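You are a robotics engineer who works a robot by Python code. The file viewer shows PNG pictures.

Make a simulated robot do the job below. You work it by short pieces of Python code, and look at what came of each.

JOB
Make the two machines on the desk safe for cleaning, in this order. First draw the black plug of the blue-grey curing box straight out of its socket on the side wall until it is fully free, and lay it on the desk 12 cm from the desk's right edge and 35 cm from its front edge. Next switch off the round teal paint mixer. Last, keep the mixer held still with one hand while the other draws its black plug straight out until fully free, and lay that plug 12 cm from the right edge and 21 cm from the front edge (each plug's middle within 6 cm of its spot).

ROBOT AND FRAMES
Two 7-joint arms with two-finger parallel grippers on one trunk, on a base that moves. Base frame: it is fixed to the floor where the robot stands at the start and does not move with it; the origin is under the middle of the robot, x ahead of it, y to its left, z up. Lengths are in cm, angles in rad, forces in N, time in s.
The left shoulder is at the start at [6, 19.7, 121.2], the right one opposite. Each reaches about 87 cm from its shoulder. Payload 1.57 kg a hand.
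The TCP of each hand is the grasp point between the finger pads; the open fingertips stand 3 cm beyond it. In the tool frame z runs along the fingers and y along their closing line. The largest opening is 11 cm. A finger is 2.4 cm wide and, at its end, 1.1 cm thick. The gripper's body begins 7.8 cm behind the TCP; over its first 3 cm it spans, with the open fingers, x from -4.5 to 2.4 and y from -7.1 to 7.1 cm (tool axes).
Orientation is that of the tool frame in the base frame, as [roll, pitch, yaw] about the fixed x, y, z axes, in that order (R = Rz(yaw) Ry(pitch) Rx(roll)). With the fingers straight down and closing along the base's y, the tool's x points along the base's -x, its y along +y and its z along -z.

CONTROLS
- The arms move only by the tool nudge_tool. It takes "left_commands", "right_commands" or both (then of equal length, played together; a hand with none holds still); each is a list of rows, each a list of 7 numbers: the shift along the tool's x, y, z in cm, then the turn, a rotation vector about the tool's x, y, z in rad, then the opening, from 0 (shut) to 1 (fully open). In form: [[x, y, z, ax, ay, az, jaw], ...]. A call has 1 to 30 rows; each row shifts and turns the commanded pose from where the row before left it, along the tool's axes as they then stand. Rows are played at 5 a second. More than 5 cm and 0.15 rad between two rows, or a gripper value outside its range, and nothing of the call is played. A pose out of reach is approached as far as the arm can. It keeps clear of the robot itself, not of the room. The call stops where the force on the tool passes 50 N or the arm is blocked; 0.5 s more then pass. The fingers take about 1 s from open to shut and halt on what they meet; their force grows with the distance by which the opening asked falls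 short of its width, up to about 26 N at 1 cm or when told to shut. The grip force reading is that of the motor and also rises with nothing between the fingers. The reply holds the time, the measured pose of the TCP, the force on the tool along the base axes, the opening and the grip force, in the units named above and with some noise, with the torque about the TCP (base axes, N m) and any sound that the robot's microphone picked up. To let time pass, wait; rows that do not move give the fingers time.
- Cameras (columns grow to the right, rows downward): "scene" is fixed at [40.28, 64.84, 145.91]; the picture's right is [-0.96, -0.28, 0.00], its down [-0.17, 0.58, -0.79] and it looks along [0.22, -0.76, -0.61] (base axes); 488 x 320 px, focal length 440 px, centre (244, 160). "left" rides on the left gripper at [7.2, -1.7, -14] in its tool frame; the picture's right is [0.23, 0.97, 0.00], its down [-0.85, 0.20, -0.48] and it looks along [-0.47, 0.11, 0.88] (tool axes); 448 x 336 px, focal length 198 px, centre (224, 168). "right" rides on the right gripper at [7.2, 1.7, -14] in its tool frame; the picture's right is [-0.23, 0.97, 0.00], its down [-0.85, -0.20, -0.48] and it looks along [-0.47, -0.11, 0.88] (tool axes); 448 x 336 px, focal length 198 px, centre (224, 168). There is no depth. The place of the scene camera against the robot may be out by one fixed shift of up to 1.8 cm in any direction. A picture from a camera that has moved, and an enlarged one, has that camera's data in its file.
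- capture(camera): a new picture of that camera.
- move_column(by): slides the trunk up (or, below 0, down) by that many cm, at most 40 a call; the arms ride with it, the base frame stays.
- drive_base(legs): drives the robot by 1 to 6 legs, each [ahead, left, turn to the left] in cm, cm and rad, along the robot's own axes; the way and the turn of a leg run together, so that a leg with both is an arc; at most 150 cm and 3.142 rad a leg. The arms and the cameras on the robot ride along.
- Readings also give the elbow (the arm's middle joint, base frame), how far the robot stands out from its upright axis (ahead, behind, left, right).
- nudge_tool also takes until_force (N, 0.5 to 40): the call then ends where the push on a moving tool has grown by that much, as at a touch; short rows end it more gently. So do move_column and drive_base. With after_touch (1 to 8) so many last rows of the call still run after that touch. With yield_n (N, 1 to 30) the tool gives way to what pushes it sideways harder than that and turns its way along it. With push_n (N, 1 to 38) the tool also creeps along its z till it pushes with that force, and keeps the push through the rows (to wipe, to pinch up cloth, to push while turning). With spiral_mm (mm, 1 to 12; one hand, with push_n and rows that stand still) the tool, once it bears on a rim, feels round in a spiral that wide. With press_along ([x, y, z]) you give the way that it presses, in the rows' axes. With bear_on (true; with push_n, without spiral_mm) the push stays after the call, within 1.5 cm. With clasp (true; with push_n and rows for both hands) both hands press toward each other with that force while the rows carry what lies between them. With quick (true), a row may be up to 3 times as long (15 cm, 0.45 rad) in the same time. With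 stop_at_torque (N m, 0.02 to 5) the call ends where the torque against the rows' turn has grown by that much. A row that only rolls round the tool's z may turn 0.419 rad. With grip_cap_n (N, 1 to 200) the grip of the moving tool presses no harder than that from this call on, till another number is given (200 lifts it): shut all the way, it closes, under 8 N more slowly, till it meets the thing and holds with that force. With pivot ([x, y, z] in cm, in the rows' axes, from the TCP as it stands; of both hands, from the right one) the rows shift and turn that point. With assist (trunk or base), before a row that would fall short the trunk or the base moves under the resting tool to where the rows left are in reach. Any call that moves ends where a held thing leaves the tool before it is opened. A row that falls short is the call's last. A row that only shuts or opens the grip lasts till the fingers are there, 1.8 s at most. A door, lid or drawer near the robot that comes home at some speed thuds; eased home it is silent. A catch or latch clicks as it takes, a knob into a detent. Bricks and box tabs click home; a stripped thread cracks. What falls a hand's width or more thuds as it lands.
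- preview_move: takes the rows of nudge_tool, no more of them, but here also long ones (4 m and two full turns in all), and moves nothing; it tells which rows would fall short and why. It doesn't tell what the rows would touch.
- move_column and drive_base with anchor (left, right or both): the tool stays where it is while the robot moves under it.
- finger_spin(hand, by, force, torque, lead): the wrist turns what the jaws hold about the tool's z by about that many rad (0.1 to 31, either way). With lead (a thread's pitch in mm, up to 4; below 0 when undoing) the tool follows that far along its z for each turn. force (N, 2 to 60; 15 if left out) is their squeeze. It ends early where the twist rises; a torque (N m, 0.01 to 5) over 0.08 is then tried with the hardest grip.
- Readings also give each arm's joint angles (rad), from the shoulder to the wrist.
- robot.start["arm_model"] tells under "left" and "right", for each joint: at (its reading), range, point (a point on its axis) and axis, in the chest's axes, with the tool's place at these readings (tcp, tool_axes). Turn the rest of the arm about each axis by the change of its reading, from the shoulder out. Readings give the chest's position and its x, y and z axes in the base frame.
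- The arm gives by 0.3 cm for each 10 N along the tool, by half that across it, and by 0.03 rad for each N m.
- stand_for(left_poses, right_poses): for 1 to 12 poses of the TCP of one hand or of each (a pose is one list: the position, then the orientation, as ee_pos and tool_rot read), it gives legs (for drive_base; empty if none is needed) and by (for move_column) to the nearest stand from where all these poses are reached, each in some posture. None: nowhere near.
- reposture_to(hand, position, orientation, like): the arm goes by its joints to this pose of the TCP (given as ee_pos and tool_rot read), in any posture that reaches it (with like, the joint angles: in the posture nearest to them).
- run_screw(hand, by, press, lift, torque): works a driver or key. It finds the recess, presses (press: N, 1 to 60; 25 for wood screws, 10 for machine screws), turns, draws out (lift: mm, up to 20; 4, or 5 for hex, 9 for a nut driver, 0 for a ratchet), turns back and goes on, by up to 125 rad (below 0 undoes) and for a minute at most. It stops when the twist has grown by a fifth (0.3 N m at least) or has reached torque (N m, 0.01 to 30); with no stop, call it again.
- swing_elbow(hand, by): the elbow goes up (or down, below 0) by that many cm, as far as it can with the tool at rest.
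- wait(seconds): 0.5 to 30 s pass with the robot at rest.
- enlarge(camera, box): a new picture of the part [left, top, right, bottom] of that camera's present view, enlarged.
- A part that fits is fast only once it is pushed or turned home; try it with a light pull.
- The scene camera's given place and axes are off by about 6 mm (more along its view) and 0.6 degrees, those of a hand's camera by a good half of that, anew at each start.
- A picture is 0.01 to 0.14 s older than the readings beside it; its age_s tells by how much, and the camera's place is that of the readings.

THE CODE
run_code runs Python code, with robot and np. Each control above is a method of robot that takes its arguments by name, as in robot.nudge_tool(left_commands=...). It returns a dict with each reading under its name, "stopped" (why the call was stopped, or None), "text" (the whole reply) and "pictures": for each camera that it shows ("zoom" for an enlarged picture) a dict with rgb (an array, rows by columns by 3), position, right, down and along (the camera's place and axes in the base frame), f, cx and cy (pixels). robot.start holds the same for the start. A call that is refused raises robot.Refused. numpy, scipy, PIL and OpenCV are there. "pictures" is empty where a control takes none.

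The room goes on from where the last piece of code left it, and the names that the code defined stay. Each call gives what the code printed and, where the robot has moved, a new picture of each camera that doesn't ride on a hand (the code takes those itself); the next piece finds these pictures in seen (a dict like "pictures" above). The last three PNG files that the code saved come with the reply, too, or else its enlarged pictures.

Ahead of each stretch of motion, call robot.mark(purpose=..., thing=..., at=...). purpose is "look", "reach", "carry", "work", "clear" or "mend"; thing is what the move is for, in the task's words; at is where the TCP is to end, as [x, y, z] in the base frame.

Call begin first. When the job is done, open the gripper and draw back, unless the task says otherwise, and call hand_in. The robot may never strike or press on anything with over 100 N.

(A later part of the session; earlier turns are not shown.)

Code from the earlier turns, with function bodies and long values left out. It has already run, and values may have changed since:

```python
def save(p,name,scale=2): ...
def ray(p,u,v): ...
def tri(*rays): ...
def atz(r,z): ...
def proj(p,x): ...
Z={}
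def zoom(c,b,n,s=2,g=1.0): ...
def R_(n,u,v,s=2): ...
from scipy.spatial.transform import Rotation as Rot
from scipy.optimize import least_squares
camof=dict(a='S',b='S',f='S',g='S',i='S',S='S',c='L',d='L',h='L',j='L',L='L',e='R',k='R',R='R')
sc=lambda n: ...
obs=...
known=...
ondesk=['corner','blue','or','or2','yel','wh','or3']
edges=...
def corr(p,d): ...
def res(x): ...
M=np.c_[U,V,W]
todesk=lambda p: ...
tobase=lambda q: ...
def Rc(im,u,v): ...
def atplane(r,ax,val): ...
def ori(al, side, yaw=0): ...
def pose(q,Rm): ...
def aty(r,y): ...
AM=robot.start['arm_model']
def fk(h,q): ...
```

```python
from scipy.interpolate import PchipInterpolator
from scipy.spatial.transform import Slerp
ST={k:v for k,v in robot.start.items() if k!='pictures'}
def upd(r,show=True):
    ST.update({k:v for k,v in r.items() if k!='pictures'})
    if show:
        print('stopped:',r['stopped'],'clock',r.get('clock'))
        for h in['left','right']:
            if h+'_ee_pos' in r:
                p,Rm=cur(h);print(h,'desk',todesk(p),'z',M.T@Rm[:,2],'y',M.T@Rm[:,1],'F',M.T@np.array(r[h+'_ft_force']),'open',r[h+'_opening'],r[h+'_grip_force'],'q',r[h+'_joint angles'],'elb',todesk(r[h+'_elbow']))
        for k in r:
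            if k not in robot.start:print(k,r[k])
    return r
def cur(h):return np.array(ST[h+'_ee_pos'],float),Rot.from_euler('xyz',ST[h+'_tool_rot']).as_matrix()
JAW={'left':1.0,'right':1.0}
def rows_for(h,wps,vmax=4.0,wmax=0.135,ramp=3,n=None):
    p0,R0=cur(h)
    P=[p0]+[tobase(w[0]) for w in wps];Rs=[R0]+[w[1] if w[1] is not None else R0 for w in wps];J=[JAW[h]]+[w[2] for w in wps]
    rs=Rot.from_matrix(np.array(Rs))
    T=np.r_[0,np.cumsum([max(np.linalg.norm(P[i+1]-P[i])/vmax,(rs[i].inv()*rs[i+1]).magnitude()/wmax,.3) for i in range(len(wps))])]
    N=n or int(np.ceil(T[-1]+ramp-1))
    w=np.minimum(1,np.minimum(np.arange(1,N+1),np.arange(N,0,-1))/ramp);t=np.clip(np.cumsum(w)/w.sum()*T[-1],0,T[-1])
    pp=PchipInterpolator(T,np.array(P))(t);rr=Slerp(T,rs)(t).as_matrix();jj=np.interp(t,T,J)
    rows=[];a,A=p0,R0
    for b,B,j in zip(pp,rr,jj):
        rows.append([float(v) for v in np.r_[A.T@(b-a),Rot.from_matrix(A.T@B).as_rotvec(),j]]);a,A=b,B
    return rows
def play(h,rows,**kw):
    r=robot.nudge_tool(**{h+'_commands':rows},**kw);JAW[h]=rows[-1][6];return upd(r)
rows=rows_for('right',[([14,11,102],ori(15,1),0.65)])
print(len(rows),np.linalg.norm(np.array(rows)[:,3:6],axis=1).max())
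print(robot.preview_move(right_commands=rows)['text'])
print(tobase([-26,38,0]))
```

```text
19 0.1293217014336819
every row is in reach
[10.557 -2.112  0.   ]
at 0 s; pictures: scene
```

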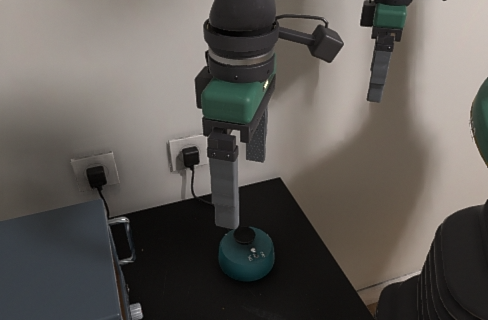

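```python
L_=lambda q:[float(v) for v in tobase(q)]
robot.mark(purpose='reach',thing="black plug of the curing box",at=L_([41.8,2.2,89.1]))
r=play('right',rows)
print(r['text'])
def cap(c,n,s=2,g=.75):
    p=robot.capture(camera=c)['pictures'][c];Z[n]=p
    q=dict(p);q['rgb']=255*(p['rgb']/255.)**g;save(q,n+'.png',s);return p
cap('right','r1');cap('left','l1')
```

```text
stopped: None clock 5.1
left desk [ 23.67   38.761 113.22 ] z [-0.001  0.    -1.   ] y [ 0.58   0.815 -0.001] F [0.116 0.163 0.1  ] open 11.01 0.0 q [0.154, 0.407, -0.019, 1.623, 0.009, 1.112, -0.175] elb [ -2.616  51.545 148.2  ]
right desk [ 13.853  11.039 102.21 ] z [-0.003 -0.26  -0.966] y [-1.    -0.005  0.004] F [-0.116 -0.163 -0.4  ] open 7.08 0.1 q [-0.246, 0.888, 0.358, 1.255, -0.62, 1.079, -1.408] elb [-15.032  17.634 138.18 ]
right joints allow a turn about the tool's z of [2.094, -1.745]
clock: 5.1
left_ee_pos: [50.59, 27.3, 113.22]
left_tool_rot: [-3.141, -0.001, 3.141]
left_ft_force: [0.0, 0.2, 0.1]
left_moment: [0.01, -0.02, 0.02]
left_opening: 11.01
left_grip_force: 0.0
left_joint angles: [0.154, 0.407, -0.019, 1.623, 0.009, 1.112, -0.175]
left_elbow: [21.76, 22.48, 148.2]
right_ee_pos: [58.66, -0.98, 102.21]
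right_tool_rot: [3.137, -0.263, -0.946]
right_ft_force: [0.0, -0.2, -0.4]
right_moment: [0.01, 0.02, 0.0]
right_opening: 7.08
right_grip_force: 0.1
right_joint angles: [-0.246, 0.888, 0.358, 1.255, -0.62, 1.079, -1.408]
right_elbow: [31.3, -12.35, 138.18]
right joints allow a turn about the tool's z of: [2.094, -1.745]
trunk travel left (down, up): [-70.7, 28.3]
robot x, y, heading: [0.12, 0.27, -0.003]
stands out: [63.5, 32.3, 34.4, 30.5]
chest position: [0.31, 0.09, 121.17]
chest axes: [[1.0, 0.0, -0.0027], [0.0, 1.0, -0.001], [0.0027, 0.001, 1.0]]
at 5 s; pictures: scene, r1.png, l1.png
```

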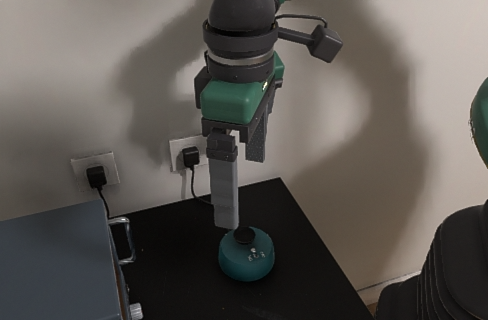

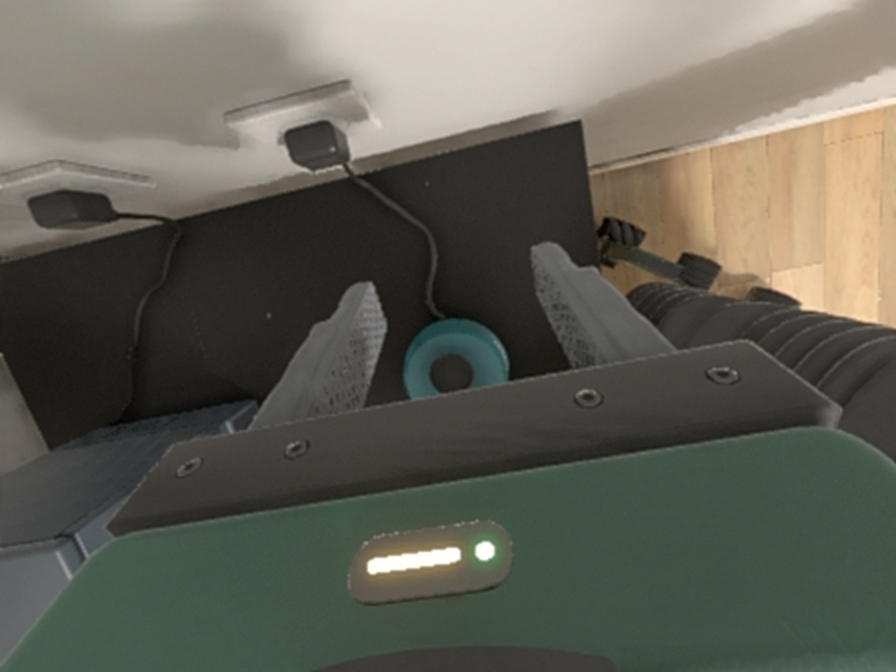

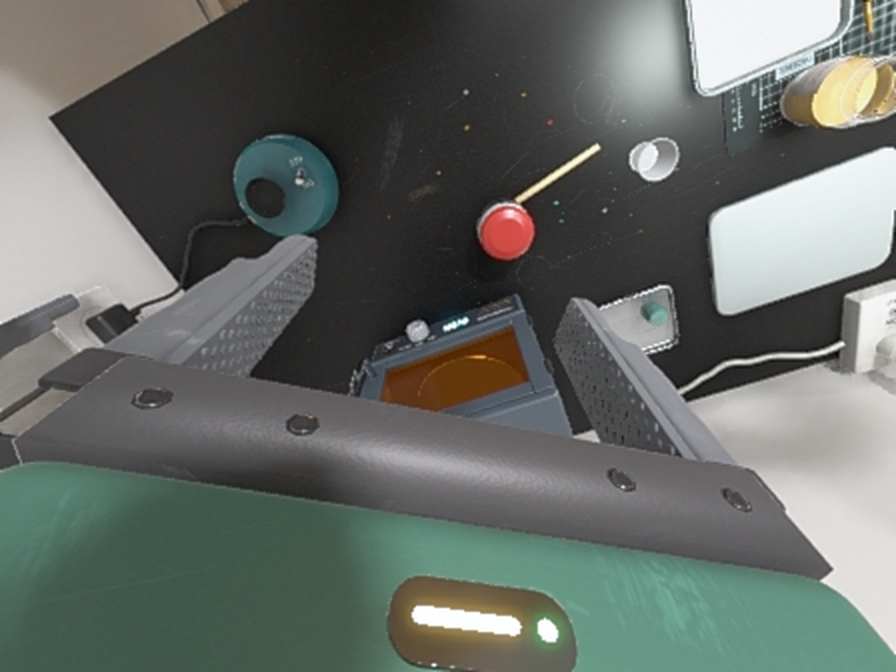

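```python
zoom('right',[100,25,200,100],'r1a',g=.6)
zoom('right',[0,60,140,240],'r1b',g=.5)
zoom('right',[190,145,270,205],'r1c',g=.6)
for n,q in [('corner',[0,0,75.1]),('p2 TL',[26.1,-.8,91.8]),('p2 TR',[17.85,-.8,91.8]),('p1 TR',[37.65,-.8,91.7]),('cup',[16.8,20.7,81.7])]:print(n,proj(Z['r1'],tobase(q))*2)
for uv in [(610,217),(645,235),(690,254),(720,266)]:print('wheel',atplane(R_('r1',*uv),2,7))
print('skirt',atplane(R_('r1',750,140),2,0))
```

```text
corner [577.664 129.943]
p2 TL [220.85  150.146]
p2 TR [347.275 116.371]
p1 TR [ 59.57  193.812]
cup [449.881 384.966]
wheel [-24.573  10.242   7.   ]
wheel [-32.842  16.745   7.   ]
wheel [-43.693  24.13    7.   ]
wheel [-50.997  28.917   7.   ]
skirt [-64.381  -1.083   0.   ]
at 5 s; pictures: r1a.png, r1b.png, r1c.png
```

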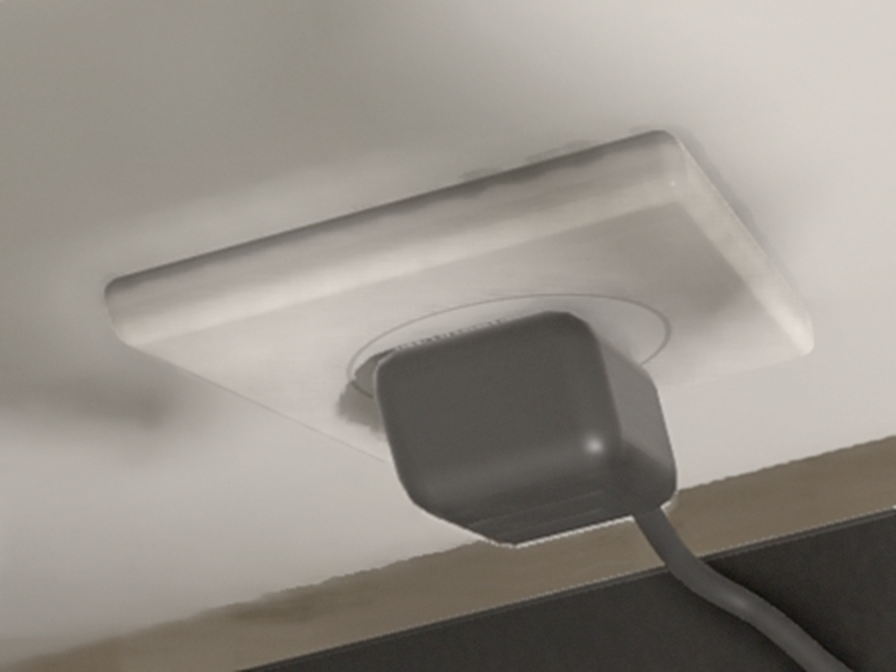

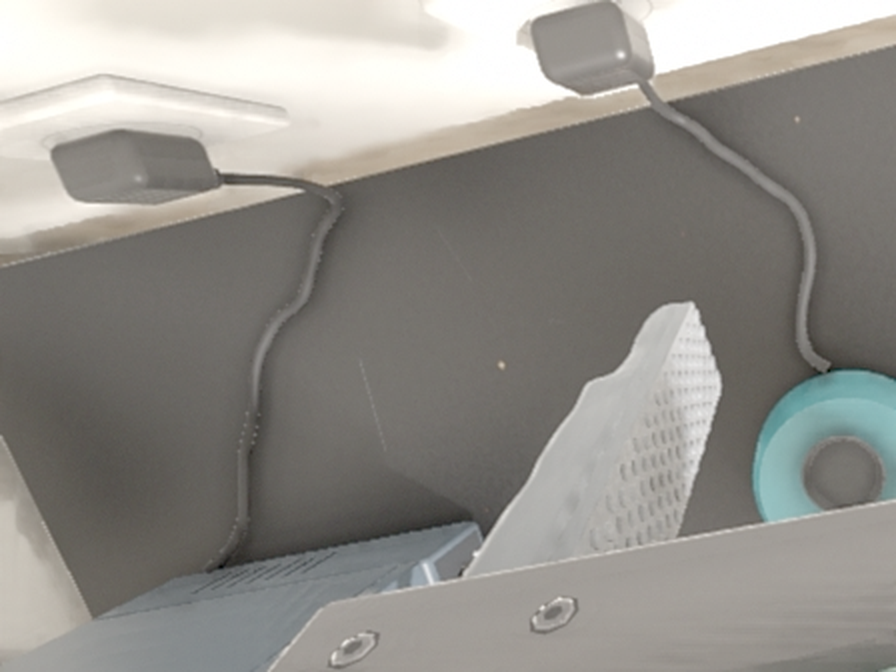

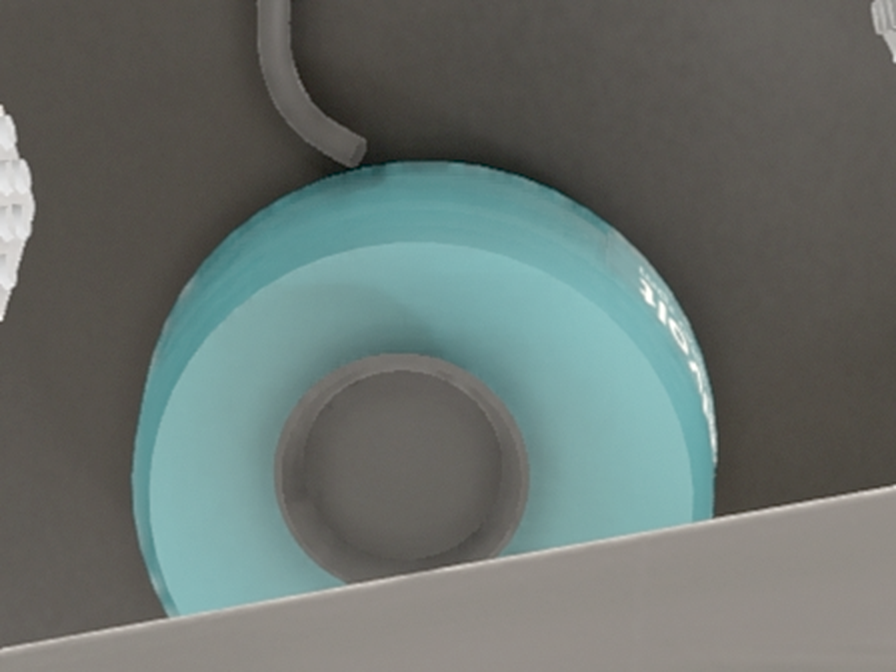

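```python
camof.update(r1='R1',r1a='R1',r1b='R1',r1c='R1')
obs['corner'].append(('r1',582,121));obs['cup'].append(('r1c',402,474))
obs['p2TL']=[('a',461,64),('r1a',126,344)]
obs['p2TR']=[('h',106,291),('r1a',678,190)]
obs['p2BR']=[('f',233,205),('h',383,154),('r1a',808,352)]
obs['p1TR']=[('a',236,111),('r1b',108,97)]
obs['p1BR']=[('a',264,232),('r1b',286,125)]
obs['sp1']=[('i',650,320),('r1b',501,365)]
obs['sp2']=[('d',603,588),('r1b',797,119)]
obs['relief1']=[('a',185,254)];obs.pop('relief1')
ondesk+=['sp1','sp2']
edges+=[('r1b',0,266,'r'),('r1b',896,47,'r'),('r1',600,265,'f')]
names=list(obs);cams=['S','L','R','R1']
def unpack(x):
    n=6*len(cams);return dict(zip(cams,x[:n].reshape(-1,6))),x[n],x[n+1],dict(zip(names,x[n+2:].reshape(-1,3)))
def res(x):
    D,zd,th,X=unpack(x);r=[]
    for n in names:
        for (im,u,v) in obs[n]:
            p=corr(Z[im],D[camof[im]]);r+=list((proj(p,X[n])-np.array([u,v])/sc(im))/p['f']/(0.001 if camof[im]=='S' else .002))
    for xx,(im,u,v) in known:
        p=corr(Z[im],D[camof[im]]);r+=list((proj(p,xx)-np.array([u,v])/sc(im))/p['f']/0.004)
    for n in ondesk:r.append((X[n][2]-zd)/0.05)
    for im,u,v,k in edges:
        q=atz(ray(corr(Z[im],D[camof[im]]),u/sc(im),v/sc(im)),zd)-X['corner']
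        r.append((q[:2]@([-np.sin(th),np.cos(th)] if k=='r' else [np.cos(th),np.sin(th)]))/0.15)
    for c in cams:r+=list(D[c][:3]/(1.1 if c=='S' else .25))+list(D[c][3:]/(.007 if c=='S' else .004))
    return np.array(r)
def fit():
    x0=np.r_[np.zeros(6*len(cams)),75.1,.618,np.concatenate([tri(*[R_(i,u,v,sc(i)) for i,u,v in obs[n]])[0] for n in names])]
    s=least_squares(res,x0);print(s.cost,res(s.x).round(1));return unpack(s.x)
D,zd,th2,X=fit();print(D,zd,np.degrees(th2))
for n in names:print(n,todesk(X[n]))
for c in cams:print(c,M.T@D[c][:3])
```

```text
18.683134715081604 [-0.3 -0.2 -0.1  0.5  0.2  0.2 -0.3 -0.1 -0.1 -0.1  0.1  0.1 -0.4 -0.2
  0.4  0.2 -0.1 -0.2  0.1  0.2 -0.   0.4 -0.2 -0.4  0.5  0.  -0.4  0.
  0.2 -0.1 -0.2  0.1  0.3  0.1 -0.1  0.3  0.1  0.  -0.   0.1  0.3  0.1
 -0.1  0.5  0.2 -0.   0.   0.  -0.   0.   0.3  0.1 -0.1  0.3 -0.2 -0.2
  0.1 -0.4 -0.1 -0.1  0.1 -0.2 -0.1 -0.1  0.1 -0.2  1.6  1.  -0.8 -0.2
 -0.1 -0.5 -0.3  0.  -0.9 -0.2 -0.1 -0.1  0.5  0.1 -0.2 -0.2  0.1  0.
 -1.  -0.8  0.7  0.2  0.1 -0.1 -0.1  0.1 -0.1  0.2  0.1  0.1 -0.5  0.5
 -0.5  0.6  0.2  0.3 -1.6  0.8 -0.1 -0.  -0.1 -0.1  0.1  0.2  0.1 -0.1
 -0.  -0.4  0.2 -1.4 -0.2  0.5 -0.1 -0.1 -0.   0.4  0.8 -0.2  0.1 -0.3
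 -0.2 -0.7  0.7 -0.6  0.2 -0.4 -1.4  1.2  1.3 -1.9  1.2 -0.8 -0.3  0.2
 -1.2  0.4 -0.7 -0.7  0.   0.5  1.3 -0.3  0.5  0.7  0.7]
{'S': array([-0.74 ,  0.727, -0.662,  0.001, -0.003, -0.009]), 'L': array([ 0.295,  0.327, -0.486,  0.005, -0.003, -0.001]), 'R': array([ 0.038, -0.31 ,  0.088, -0.003, -0.003,  0.   ]), 'R1': array([ 0.129,  0.333, -0.075,  0.002,  0.003,  0.003])} 74.95324216903026 35.27465504289639
corner [-0.223 -0.411 74.946]
blue [34.914 35.729 74.951]
or [40.087 37.133 74.946]
or2 [37.768 37.504 74.95 ]
yel [18.923 43.473 74.958]
wh [22.151 38.512 74.962]
or3 [24.546 30.594 74.956]
tip [16.571 24.759 81.568]
lbase [15.887 24.652 79.36 ]
cup [16.665 20.185 81.241]
O_on [17.2   25.147 79.592]
O_off [14.654 25.314 79.589]
boxTL [40.606 42.566 97.98 ]
relief2 [21.738 -0.415 83.732]
start [40.03  23.319 78.702]
p2TL [25.779 -1.817 91.195]
p2TR [17.694 -1.892 91.123]
p2BR [17.687 -1.858 83.003]
p1TR [37.751 -1.807 91.265]
p1BR [37.799 -1.825 83.123]
sp1 [36.152 11.498 74.949]
sp2 [15.591  1.863 74.951]
S [-0.182  1.022 -0.662]
L [ 0.43   0.095 -0.486]
R [-0.148 -0.275  0.088]
R1 [ 0.298  0.196 -0.075]
at 5 s; pictures: none, as the robot has not moved
```

```python
robot.mark(purpose='reach',thing="black plug of the curing box",at=L_([41.85,1.1,88.6]))
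r=upd(robot.drive_base(legs=[[8.7,-6.8,0.88]],anchor='both'))
print(r['text'])
cap('right','r2');cap('left','l2')
```

```text
stopped: None clock 11.9
left desk [ 23.675  38.819 113.49 ] z [-0.     0.005 -1.   ] y [0.577 0.817 0.004] F [-1.291  0.428  0.6  ] open 11.01 0.0 q [-0.407, 0.649, 0.239, 1.248, -0.155, 1.262, -0.124] elb [ -3.853  52.67  143.73 ]
right desk [ 13.874  11.085 102.23 ] z [-0.001 -0.26  -0.966] y [-1.    -0.007  0.003] F [-0.255 -0.186 -0.7  ] open 7.08 0.0 q [0.302, 0.293, 0.077, 2.278, -0.511, 0.613, -1.222] elb [ -5.963  18.41  149.98 ]
cut short leg 1
clock: 11.9
left_ee_pos: [50.56, 27.35, 113.49]
left_tool_rot: [3.138, -0.003, -3.138]
left_ft_force: [-1.3, -0.4, 0.6]
left_moment: [0.02, -0.01, 0.02]
left_opening: 11.01
left_grip_force: 0.0
left_joint angles: [-0.407, 0.649, 0.239, 1.248, -0.155, 1.262, -0.124]
left_elbow: [20.1, 22.68, 143.73]
right_ee_pos: [58.65, -0.93, 102.23]
right_tool_rot: [3.139, -0.263, -0.945]
right_ft_force: [-0.1, -0.3, -0.7]
right_moment: [-0.02, 0.03, 0.01]
right_opening: 7.08
right_grip_force: 0.0
right_joint angles: [0.302, 0.293, 0.077, 2.278, -0.511, 0.613, -1.222]
right_elbow: [38.24, -6.46, 149.98]
trunk travel left (down, up): [-70.7, 28.3]
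robot x, y, heading: [8.85, -2.79, 0.776]
stands out: [56.3, 33.2, 29.6, 38.4]
chest position: [9.42, -2.39, 121.14]
chest axes: [[0.7151, 0.6991, -0.002], [-0.6991, 0.7151, 0.0013], [0.0023, 0.0005, 1.0]]
cut short: leg 1
at 12 s; pictures: scene, r2.png, l2.png
```

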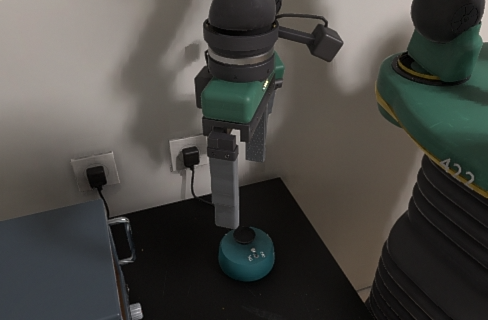

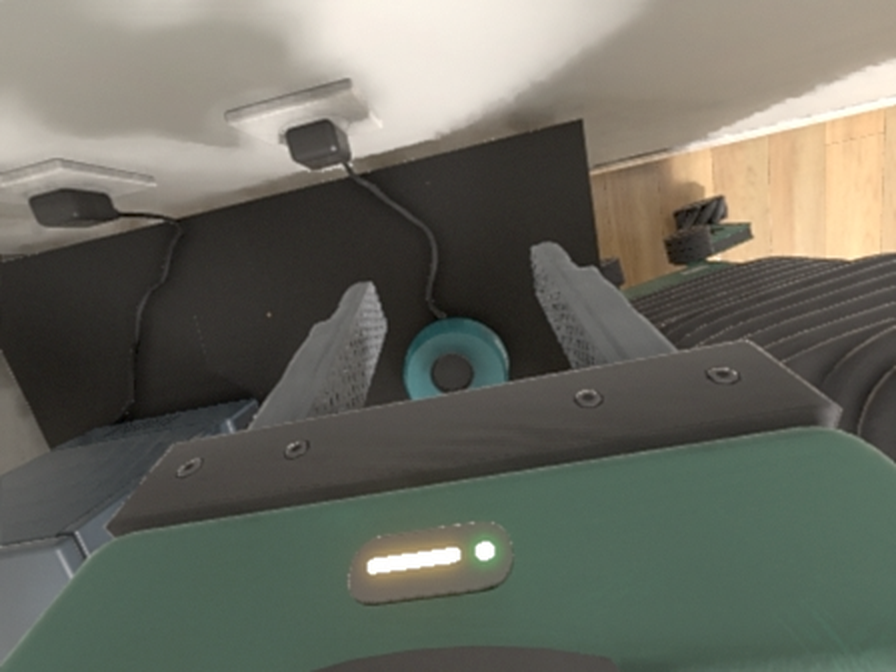

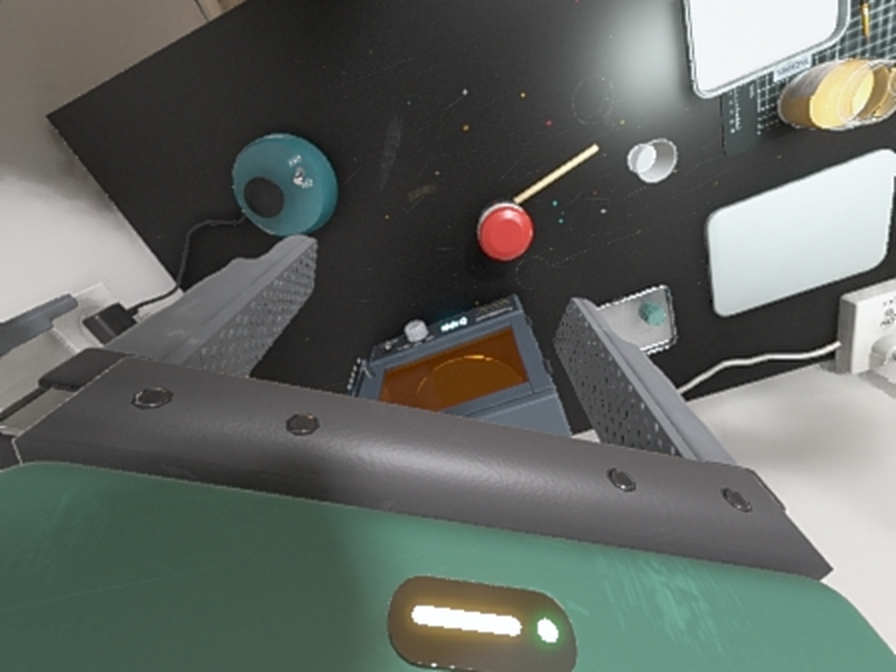

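```python
def sh(h):return todesk(np.array(ST['chest position'])+np.array(ST['chest axes']).T@np.array(AM[h]['point'][1]))
print(sh('right'),sh('left'),todesk(ST['chest position']))
g1=np.array([41.85,1.1,88.6]);ax=np.array([0,np.sin(np.radians(33)),np.cos(np.radians(33))])
print(np.linalg.norm(g1+24.3*ax-sh('right')))
rows=rows_for('right',[(g1+8*ax,ori(33,1),0.6),(g1,ori(33,1),0.6),(g1+[0,4,0],ori(33,1),0.6),([35,12,79.5],ori(0,1),.6)])
print(len(rows),robot.preview_move(right_commands=rows)['text'])
zoom('scene',[290,150,488,320],'n2',g=.5)
```

```text
[-18.318  19.786 121.203] [-24.437  58.751 121.274] [-27.088  38.433 121.14 ]
61.63902796838972
17 every row is in reach
at 12 s; pictures: scene, n2.png
```

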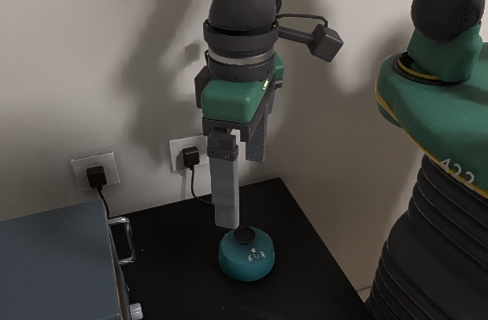

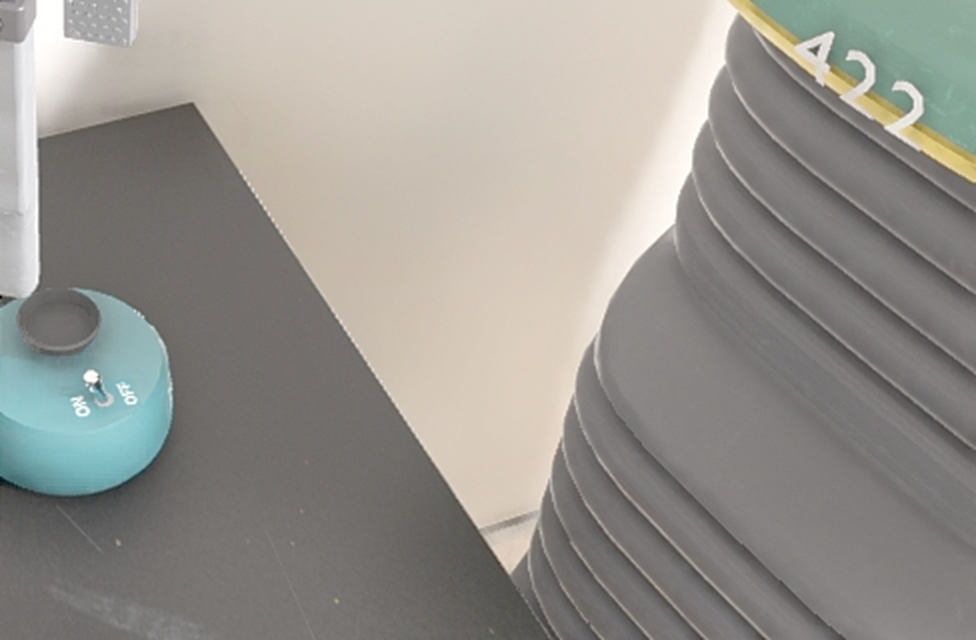

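```python
for du in [.5,1,1.5,2,3,4]:
    g=g1+[du,0,0]
    rows=rows_for('right',[(g+7*ax,ori(33,1),0.6),(g,ori(33,1),0.6),(g+[0,4,0],ori(33,1),0.6)])
    print(du,robot.preview_move(right_commands=rows)['text'])
camof.update(n2='S')
for uv in [(530,570),(550,490),(595,340),(512,572)]:print([atplane(Rc('n2',*uv),1,v).round(1) for v in (30,34,38)])
print('box TR',atplane(Rc('i',465,87),2,98),'handle',atplane(Rc('i',583,180),1,22),atplane(Rc('i',615,366),1,22))
for n,a in [('p2 top',('r1a',377,372)),('p2 top',('r1a',410,500)),('p2 top',('r1a',590,335)),('p2 top',('r1a',615,455))]:print(n,atplane(Rc(*a),2,88.7))
for n,a in [('p2 bot',('r1a',510,545)),('p2 bot',('r1a',672,495))]:print(n,atplane(Rc(*a),2,85.5))
```

```text
0.5 every row is in reach
1 every row is in reach
1.5 right hand would fall short: row 10, 11, 12, 13 (row 10: the arm is stretched; short by 0.7 cm and 0.0 rad; the last pose is in reach with the trunk moved by -5.0 cm; with assist the robot looks for a place from which the rows are in reach)
2 right hand would fall short: row 10, 11, 12, 13 (row 10: the arm is stretched; short by 2.0 cm and 0.0 rad; the last pose is in reach with the trunk moved by -5.0 cm; with assist the robot looks for a place from which the rows are in reach)
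3 right hand would fall short: row 9, 10, 11, 12, 13 (row 9: the arm is stretched; short by 0.8 cm and 0.017 rad; no clear posture reaches the last pose from here; it does with the base 10.0 cm ahead and 0.0 to the left; it does with the tool turned by [0.262, -0.367, 0.279] rad about the base axes; with assist the robot looks for a place from which the rows are in reach)
4 right hand would fall short: row 10, 11, 12, 13, 14 (row 10: the arm is stretched; short by 2.4 cm and 0.035 rad; no clear posture reaches the last pose from here; it does with the base 10.0 cm ahead and 0.0 to the left; it does with the tool turned by [0.262, -0.367, 0.279] rad about the base axes; with assist the robot looks for a place from which the rows are in reach)
[array([-9.7, 30. , 59.5]), array([-5.7, 34. , 66.9]), array([-1.7, 38. , 74.3])]
[array([-9.5, 30. , 67.2]), array([-5.5, 34. , 74. ]), array([-1.5, 38. , 80.7])]
[array([-9.7, 30. , 79.7]), array([-5.7, 34. , 85.4]), array([-1.7, 38. , 91. ])]
[array([-8.4, 30. , 60. ]), array([-4.5, 34. , 67.3]), array([-0.6, 38. , 74.7])]
box TR [40.679 20.021 98.   ] handle [37.515 22.    94.242] [37.908 22.    84.323]
p2 top [23.331 -1.472 88.7  ]
p2 top [23.387  0.361 88.7  ]
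p2 top [19.994 -1.224 88.7  ]
p2 top [20.087  0.458 88.7  ]
p2 bot [23.122  0.594 85.5  ]
p2 bot [20.161  0.451 85.5  ]
at 12 s; pictures: scene
```

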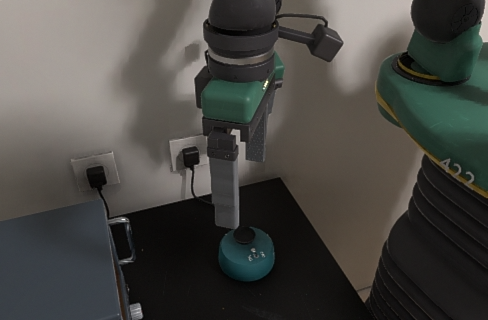

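```python
robot.mark(purpose='reach',thing="black plug of the curing box",at=L_(g1))
r=upd(robot.drive_base(legs=[[1.5,-0.5,0.10]]))
print(np.linalg.norm(g1+24.3*ax-sh('right')))
rows=rows_for('right',[([35,7.5,97.5],ori(30,1),0.6),(g1+5.5*ax,ori(33,1),0.6)])
t=robot.preview_move(right_commands=rows)['text'];print(len(rows),t)
if r['stopped'] is None and t.startswith('every'):
    play('right',rows)
cap('right','r3');cap('left','l3');zoom('scene',[40,90,220,230],'s3',g=.7)
```

```text
stopped: None clock 13.0
left desk [ 24.651  43.745 113.48 ] z [ 0.001  0.002 -1.   ] y [0.492 0.87  0.003] F [-0.174 -0.244  0.7  ] open 11.01 0.0 q [-0.407, 0.648, 0.239, 1.25, -0.154, 1.26, -0.122] elb [ -4.089  54.839 143.96 ]
right desk [ 17.652  15.172 102.28 ] z [ 0.029 -0.259 -0.965] y [-0.994 -0.106 -0.002] F [-0.964 -0.664  0.   ] open 7.08 0.2 q [0.302, 0.291, 0.077, 2.279, -0.513, 0.613, -1.222] elb [ -2.484  20.783 150.04 ]
58.65924306062151
10 every row is in reach
stopped: None clock 15.6
left desk [ 24.818  43.773 113.38 ] z [-0.001  0.006 -1.   ] y [0.491 0.871 0.005] F [-0.569 -0.454 -0.4  ] open 11.01 0.1 q [-0.407, 0.644, 0.239, 1.255, -0.154, 1.26, -0.122] elb [ -3.679  54.915 144.02 ]
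right desk [42.034  3.938 93.11 ] z [-0.007 -0.54  -0.841] y [-1.     0.003  0.006] F [-0.118  0.697 -0.4  ] open 6.52 0.0 q [0.288, 1.189, -0.056, 1.026, -0.632, 1.0, -1.253] elb [ 14.897  19.684 129.5  ]
right joints allow a turn about the tool's z of [4.887, -1.92]
at 16 s; pictures: scene, r3.png, l3.png, s3.png
```

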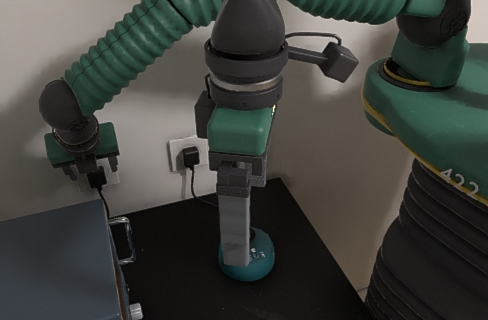

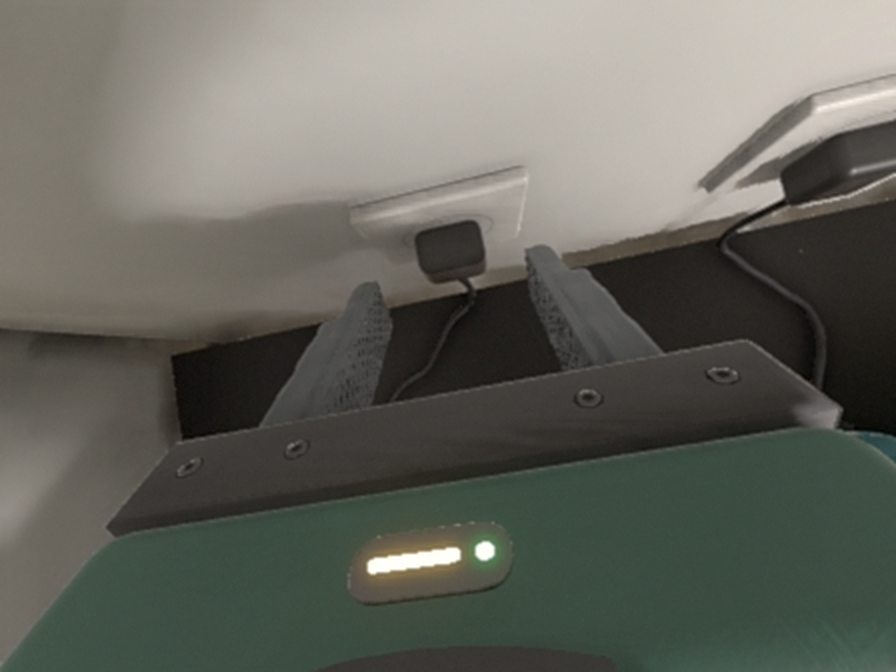

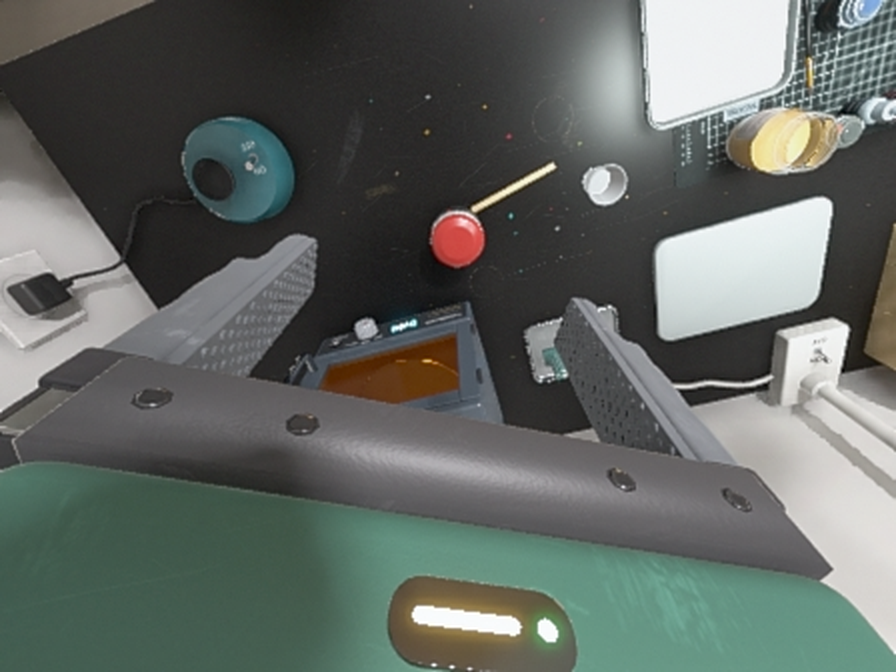

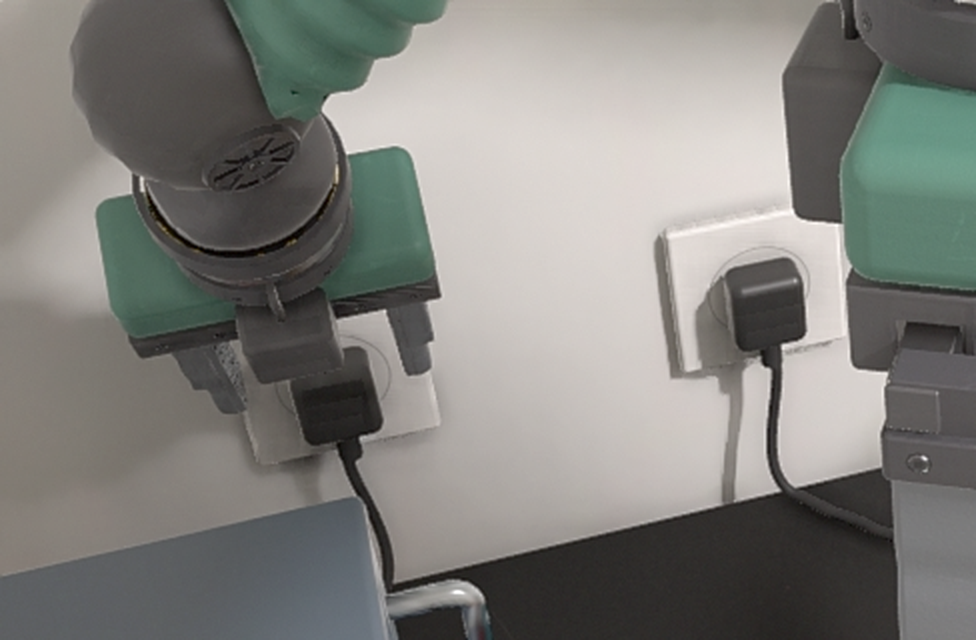

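```python
zoom('right',[165,75,290,170],'r3a',g=.6)
zoom('left',[0,110,64,185],'l3a',g=.6)
zoom('left',[85,50,160,115],'l3b',g=.7)
p,Rm=cur('right')
for sy in(1,-1):
  for sx in (1,-1):print('tip',proj(Z['r3a'],p+Rm@[1.2*sx,3.26*sy,3])*2)
for n,q in [('TL',[45.9,-1.82,91.25]),('TR',[37.77,-1.82,91.25]),('BR',[37.8,-1.82,83.1]),('plug',[41.85,.5,88.7])]:print(n,proj(Z['r3a'],tobase(q))*2)
```

```text
tip [648.807 383.915]
tip [676.423 554.835]
tip [151.666 494.652]
tip [206.929 652.866]
TL [ 63.84  275.775]
TR [674.756 127.686]
BR [646.567 321.501]
plug [419.601 421.924]
at 16 s; pictures: r3a.png, l3a.png, l3b.png
```

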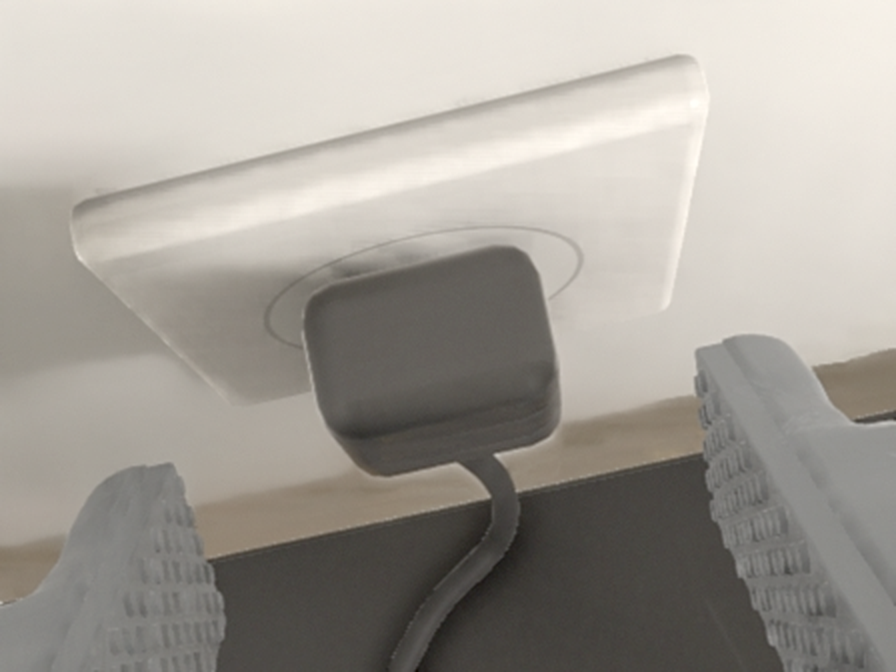

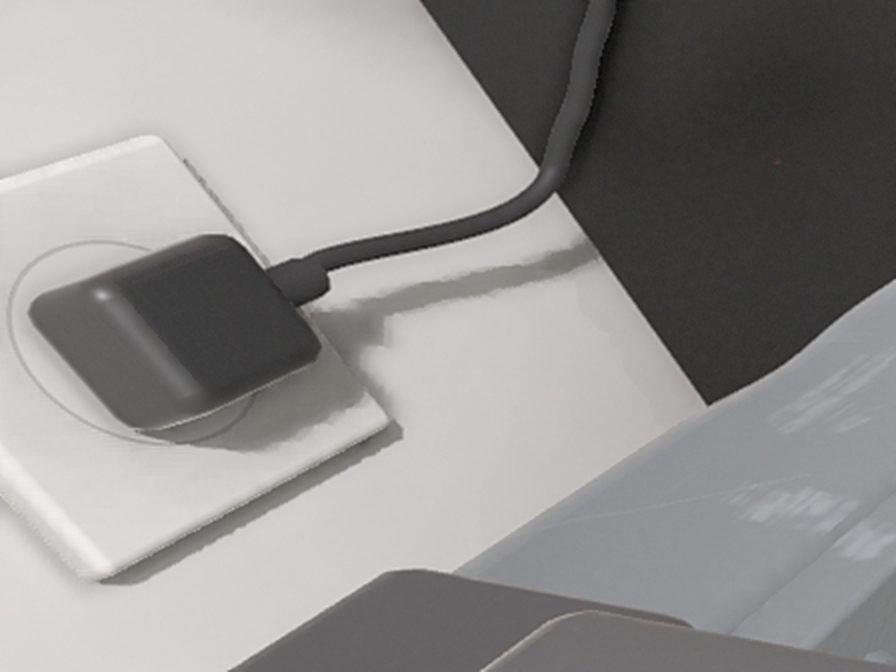

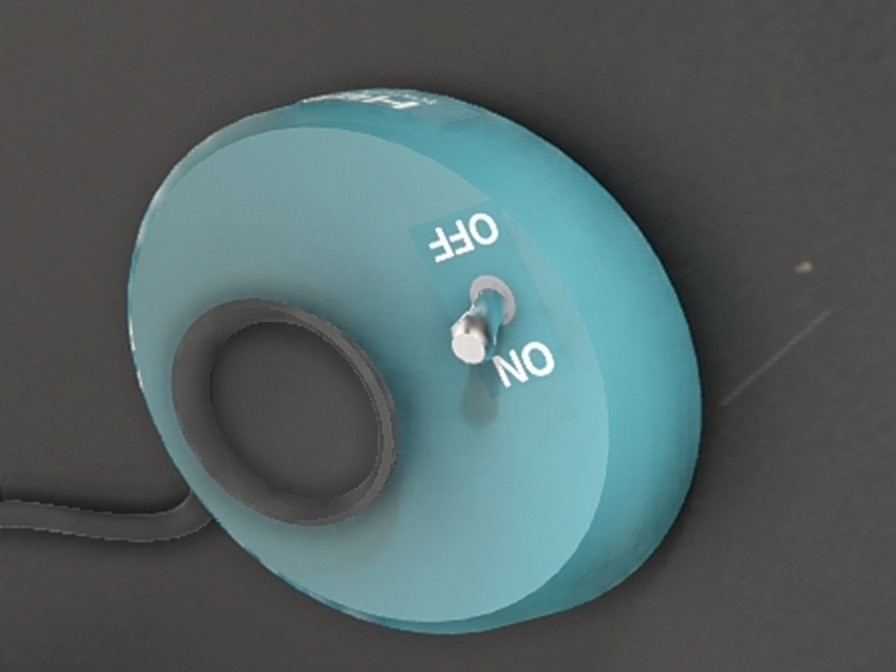

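```python
g1=np.array([41.95,1.35,88.45])
robot.mark(purpose='reach',thing="black plug of the curing box",at=L_(g1))
r=play('right',rows_for('right',[(g1,ori(33,1),0.48)],vmax=1.2,ramp=2),until_force=6)
zoom('right',[165,95,300,215],'r4a',g=.6)
if r['stopped'] is None:
    r=play('right',[[0,0,0,0,0,0,0.0]])
    print(r['right_moment'])
    zoom('right',[165,95,300,215],'r4b',g=.6);zoom('scene',[40,110,160,230],'s4',g=.6)
```

```text
stopped: None clock 18.9
left desk [ 24.832  43.775 113.37 ] z [-0.001  0.006 -1.   ] y [0.491 0.871 0.005] F [ 0.663 -0.103 -0.8  ] open 11.01 0.0 q [-0.407, 0.644, 0.239, 1.253, -0.154, 1.26, -0.122] elb [ -3.679  54.915 144.02 ]
right desk [41.943  1.757 88.43 ] z [ 0.003 -0.547 -0.837] y [-1.    -0.004 -0.001] F [ 0.208  0.465 -0.5  ] open 5.3 0.2 q [0.319, 1.3, -0.077, 0.965, -0.648, 0.929, -1.246] elb [ 15.733  18.426 126.24 ]
right joints allow a turn about the tool's z of [4.887, -1.92]
stopped: None clock 19.4
left desk [ 24.848  43.764 113.37 ] z [-0.001  0.006 -1.   ] y [0.491 0.871 0.005] F [ 0.21  -0.395 -0.4  ] open 11.01 0.1 q [-0.407, 0.644, 0.239, 1.253, -0.154, 1.26, -0.122] elb [ -3.679  54.915 144.02 ]
right desk [41.93  1.79 88.4 ] z [ 0.001 -0.547 -0.837] y [-1.    -0.003  0.   ] F [1.777 0.945 0.4  ] open 3.52 26.0 q [0.319, 1.3, -0.075, 0.965, -0.648, 0.93, -1.246] elb [ 15.733  18.426 126.24 ]
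left_mean force [0.17, -0.08, 0.02]
right_mean force [0.21, -0.15, 0.0]
right joints allow a turn about the tool's z of [4.887, -1.92]
[-0.04, -0.06, 0.02]
at 19 s; pictures: scene, r4a.png, r4b.png, s4.png
```

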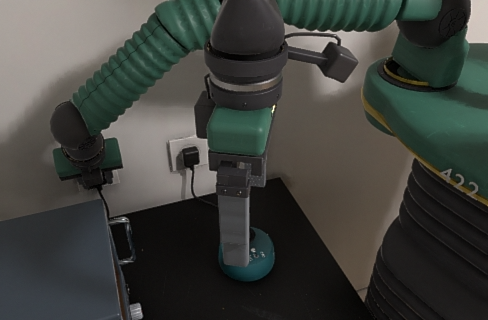

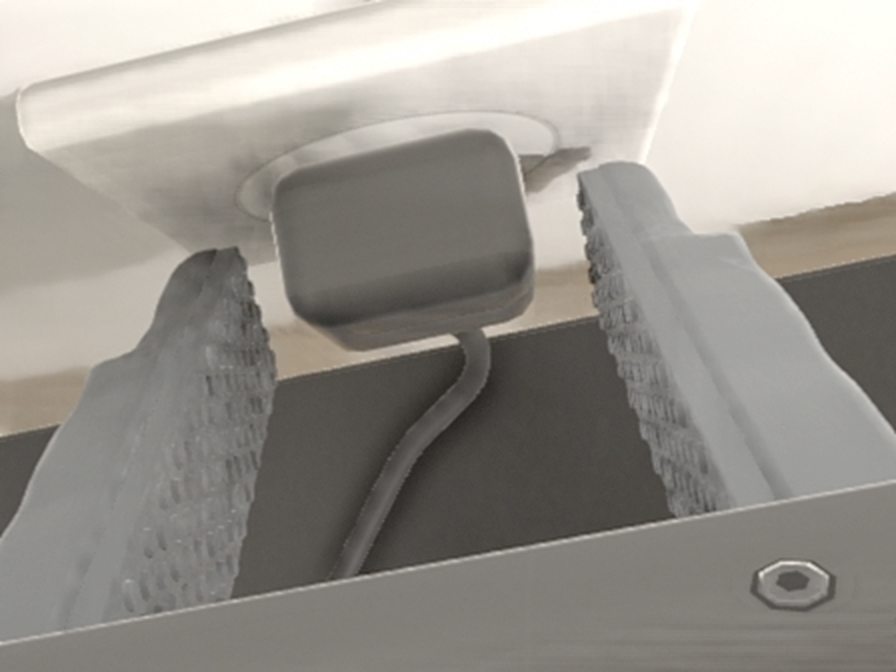

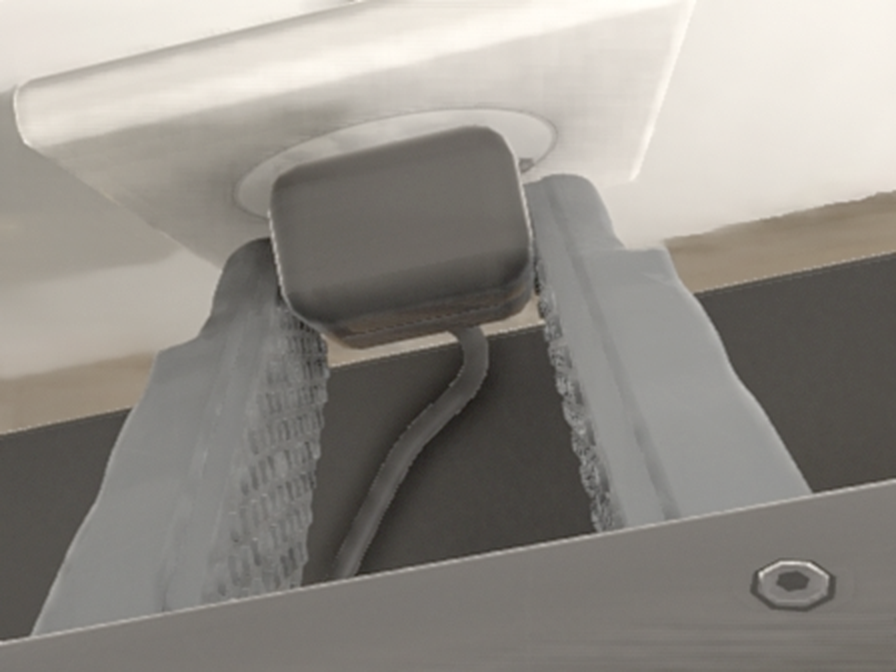

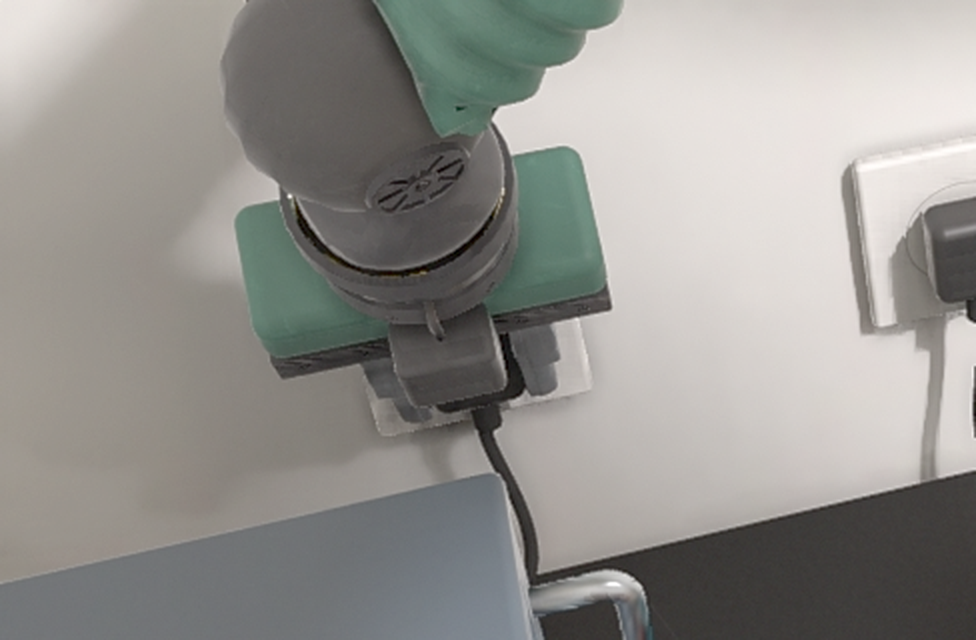

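```python
def line(h,d,steps,jaw):
    _,Rm=cur(h);t=Rm.T@(M@np.array(d,float))
    return [[float(v) for v in t*s]+[0,0,0,jaw] for s in steps]
robot.mark(purpose='work',thing="black plug of the curing box",at=L_([41.93,5.3,88.4]))
r=play('right',line('right',[0,1,0],[.15,.25,.3,.3,.35,.4,.45,.5,.5,.3],0.0))
print(r['right_moment'])
zoom('right',[150,70,320,215],'r5',g=.6);zoom('scene',[40,110,160,250],'s5',g=.6);zoom('left',[140,135,260,220],'l5',g=.8)
```

```text
stopped: None clock 21.8
left desk [ 24.835  43.761 113.37 ] z [-0.001  0.006 -1.   ] y [0.491 0.871 0.005] F [ 0.21  -0.395  0.1  ] open 11.01 0.0 q [-0.407, 0.644, 0.239, 1.253, -0.154, 1.26, -0.122] elb [ -3.679  54.915 144.02 ]
right desk [41.939  5.184 88.45 ] z [ 0.002 -0.551 -0.834] y [-1.    -0.003 -0.   ] F [-1.601 -1.561  0.5  ] open 3.52 26.4 q [0.255, 1.292, -0.077, 0.988, -0.642, 0.953, -1.189] elb [ 15.757  20.41  126.45 ]
right joints allow a turn about the tool's z of [4.712, -1.92]
heard pop
[-0.09, 0.02, -0.03]
at 22 s; pictures: scene, r5.png, s5.png, l5.png
```

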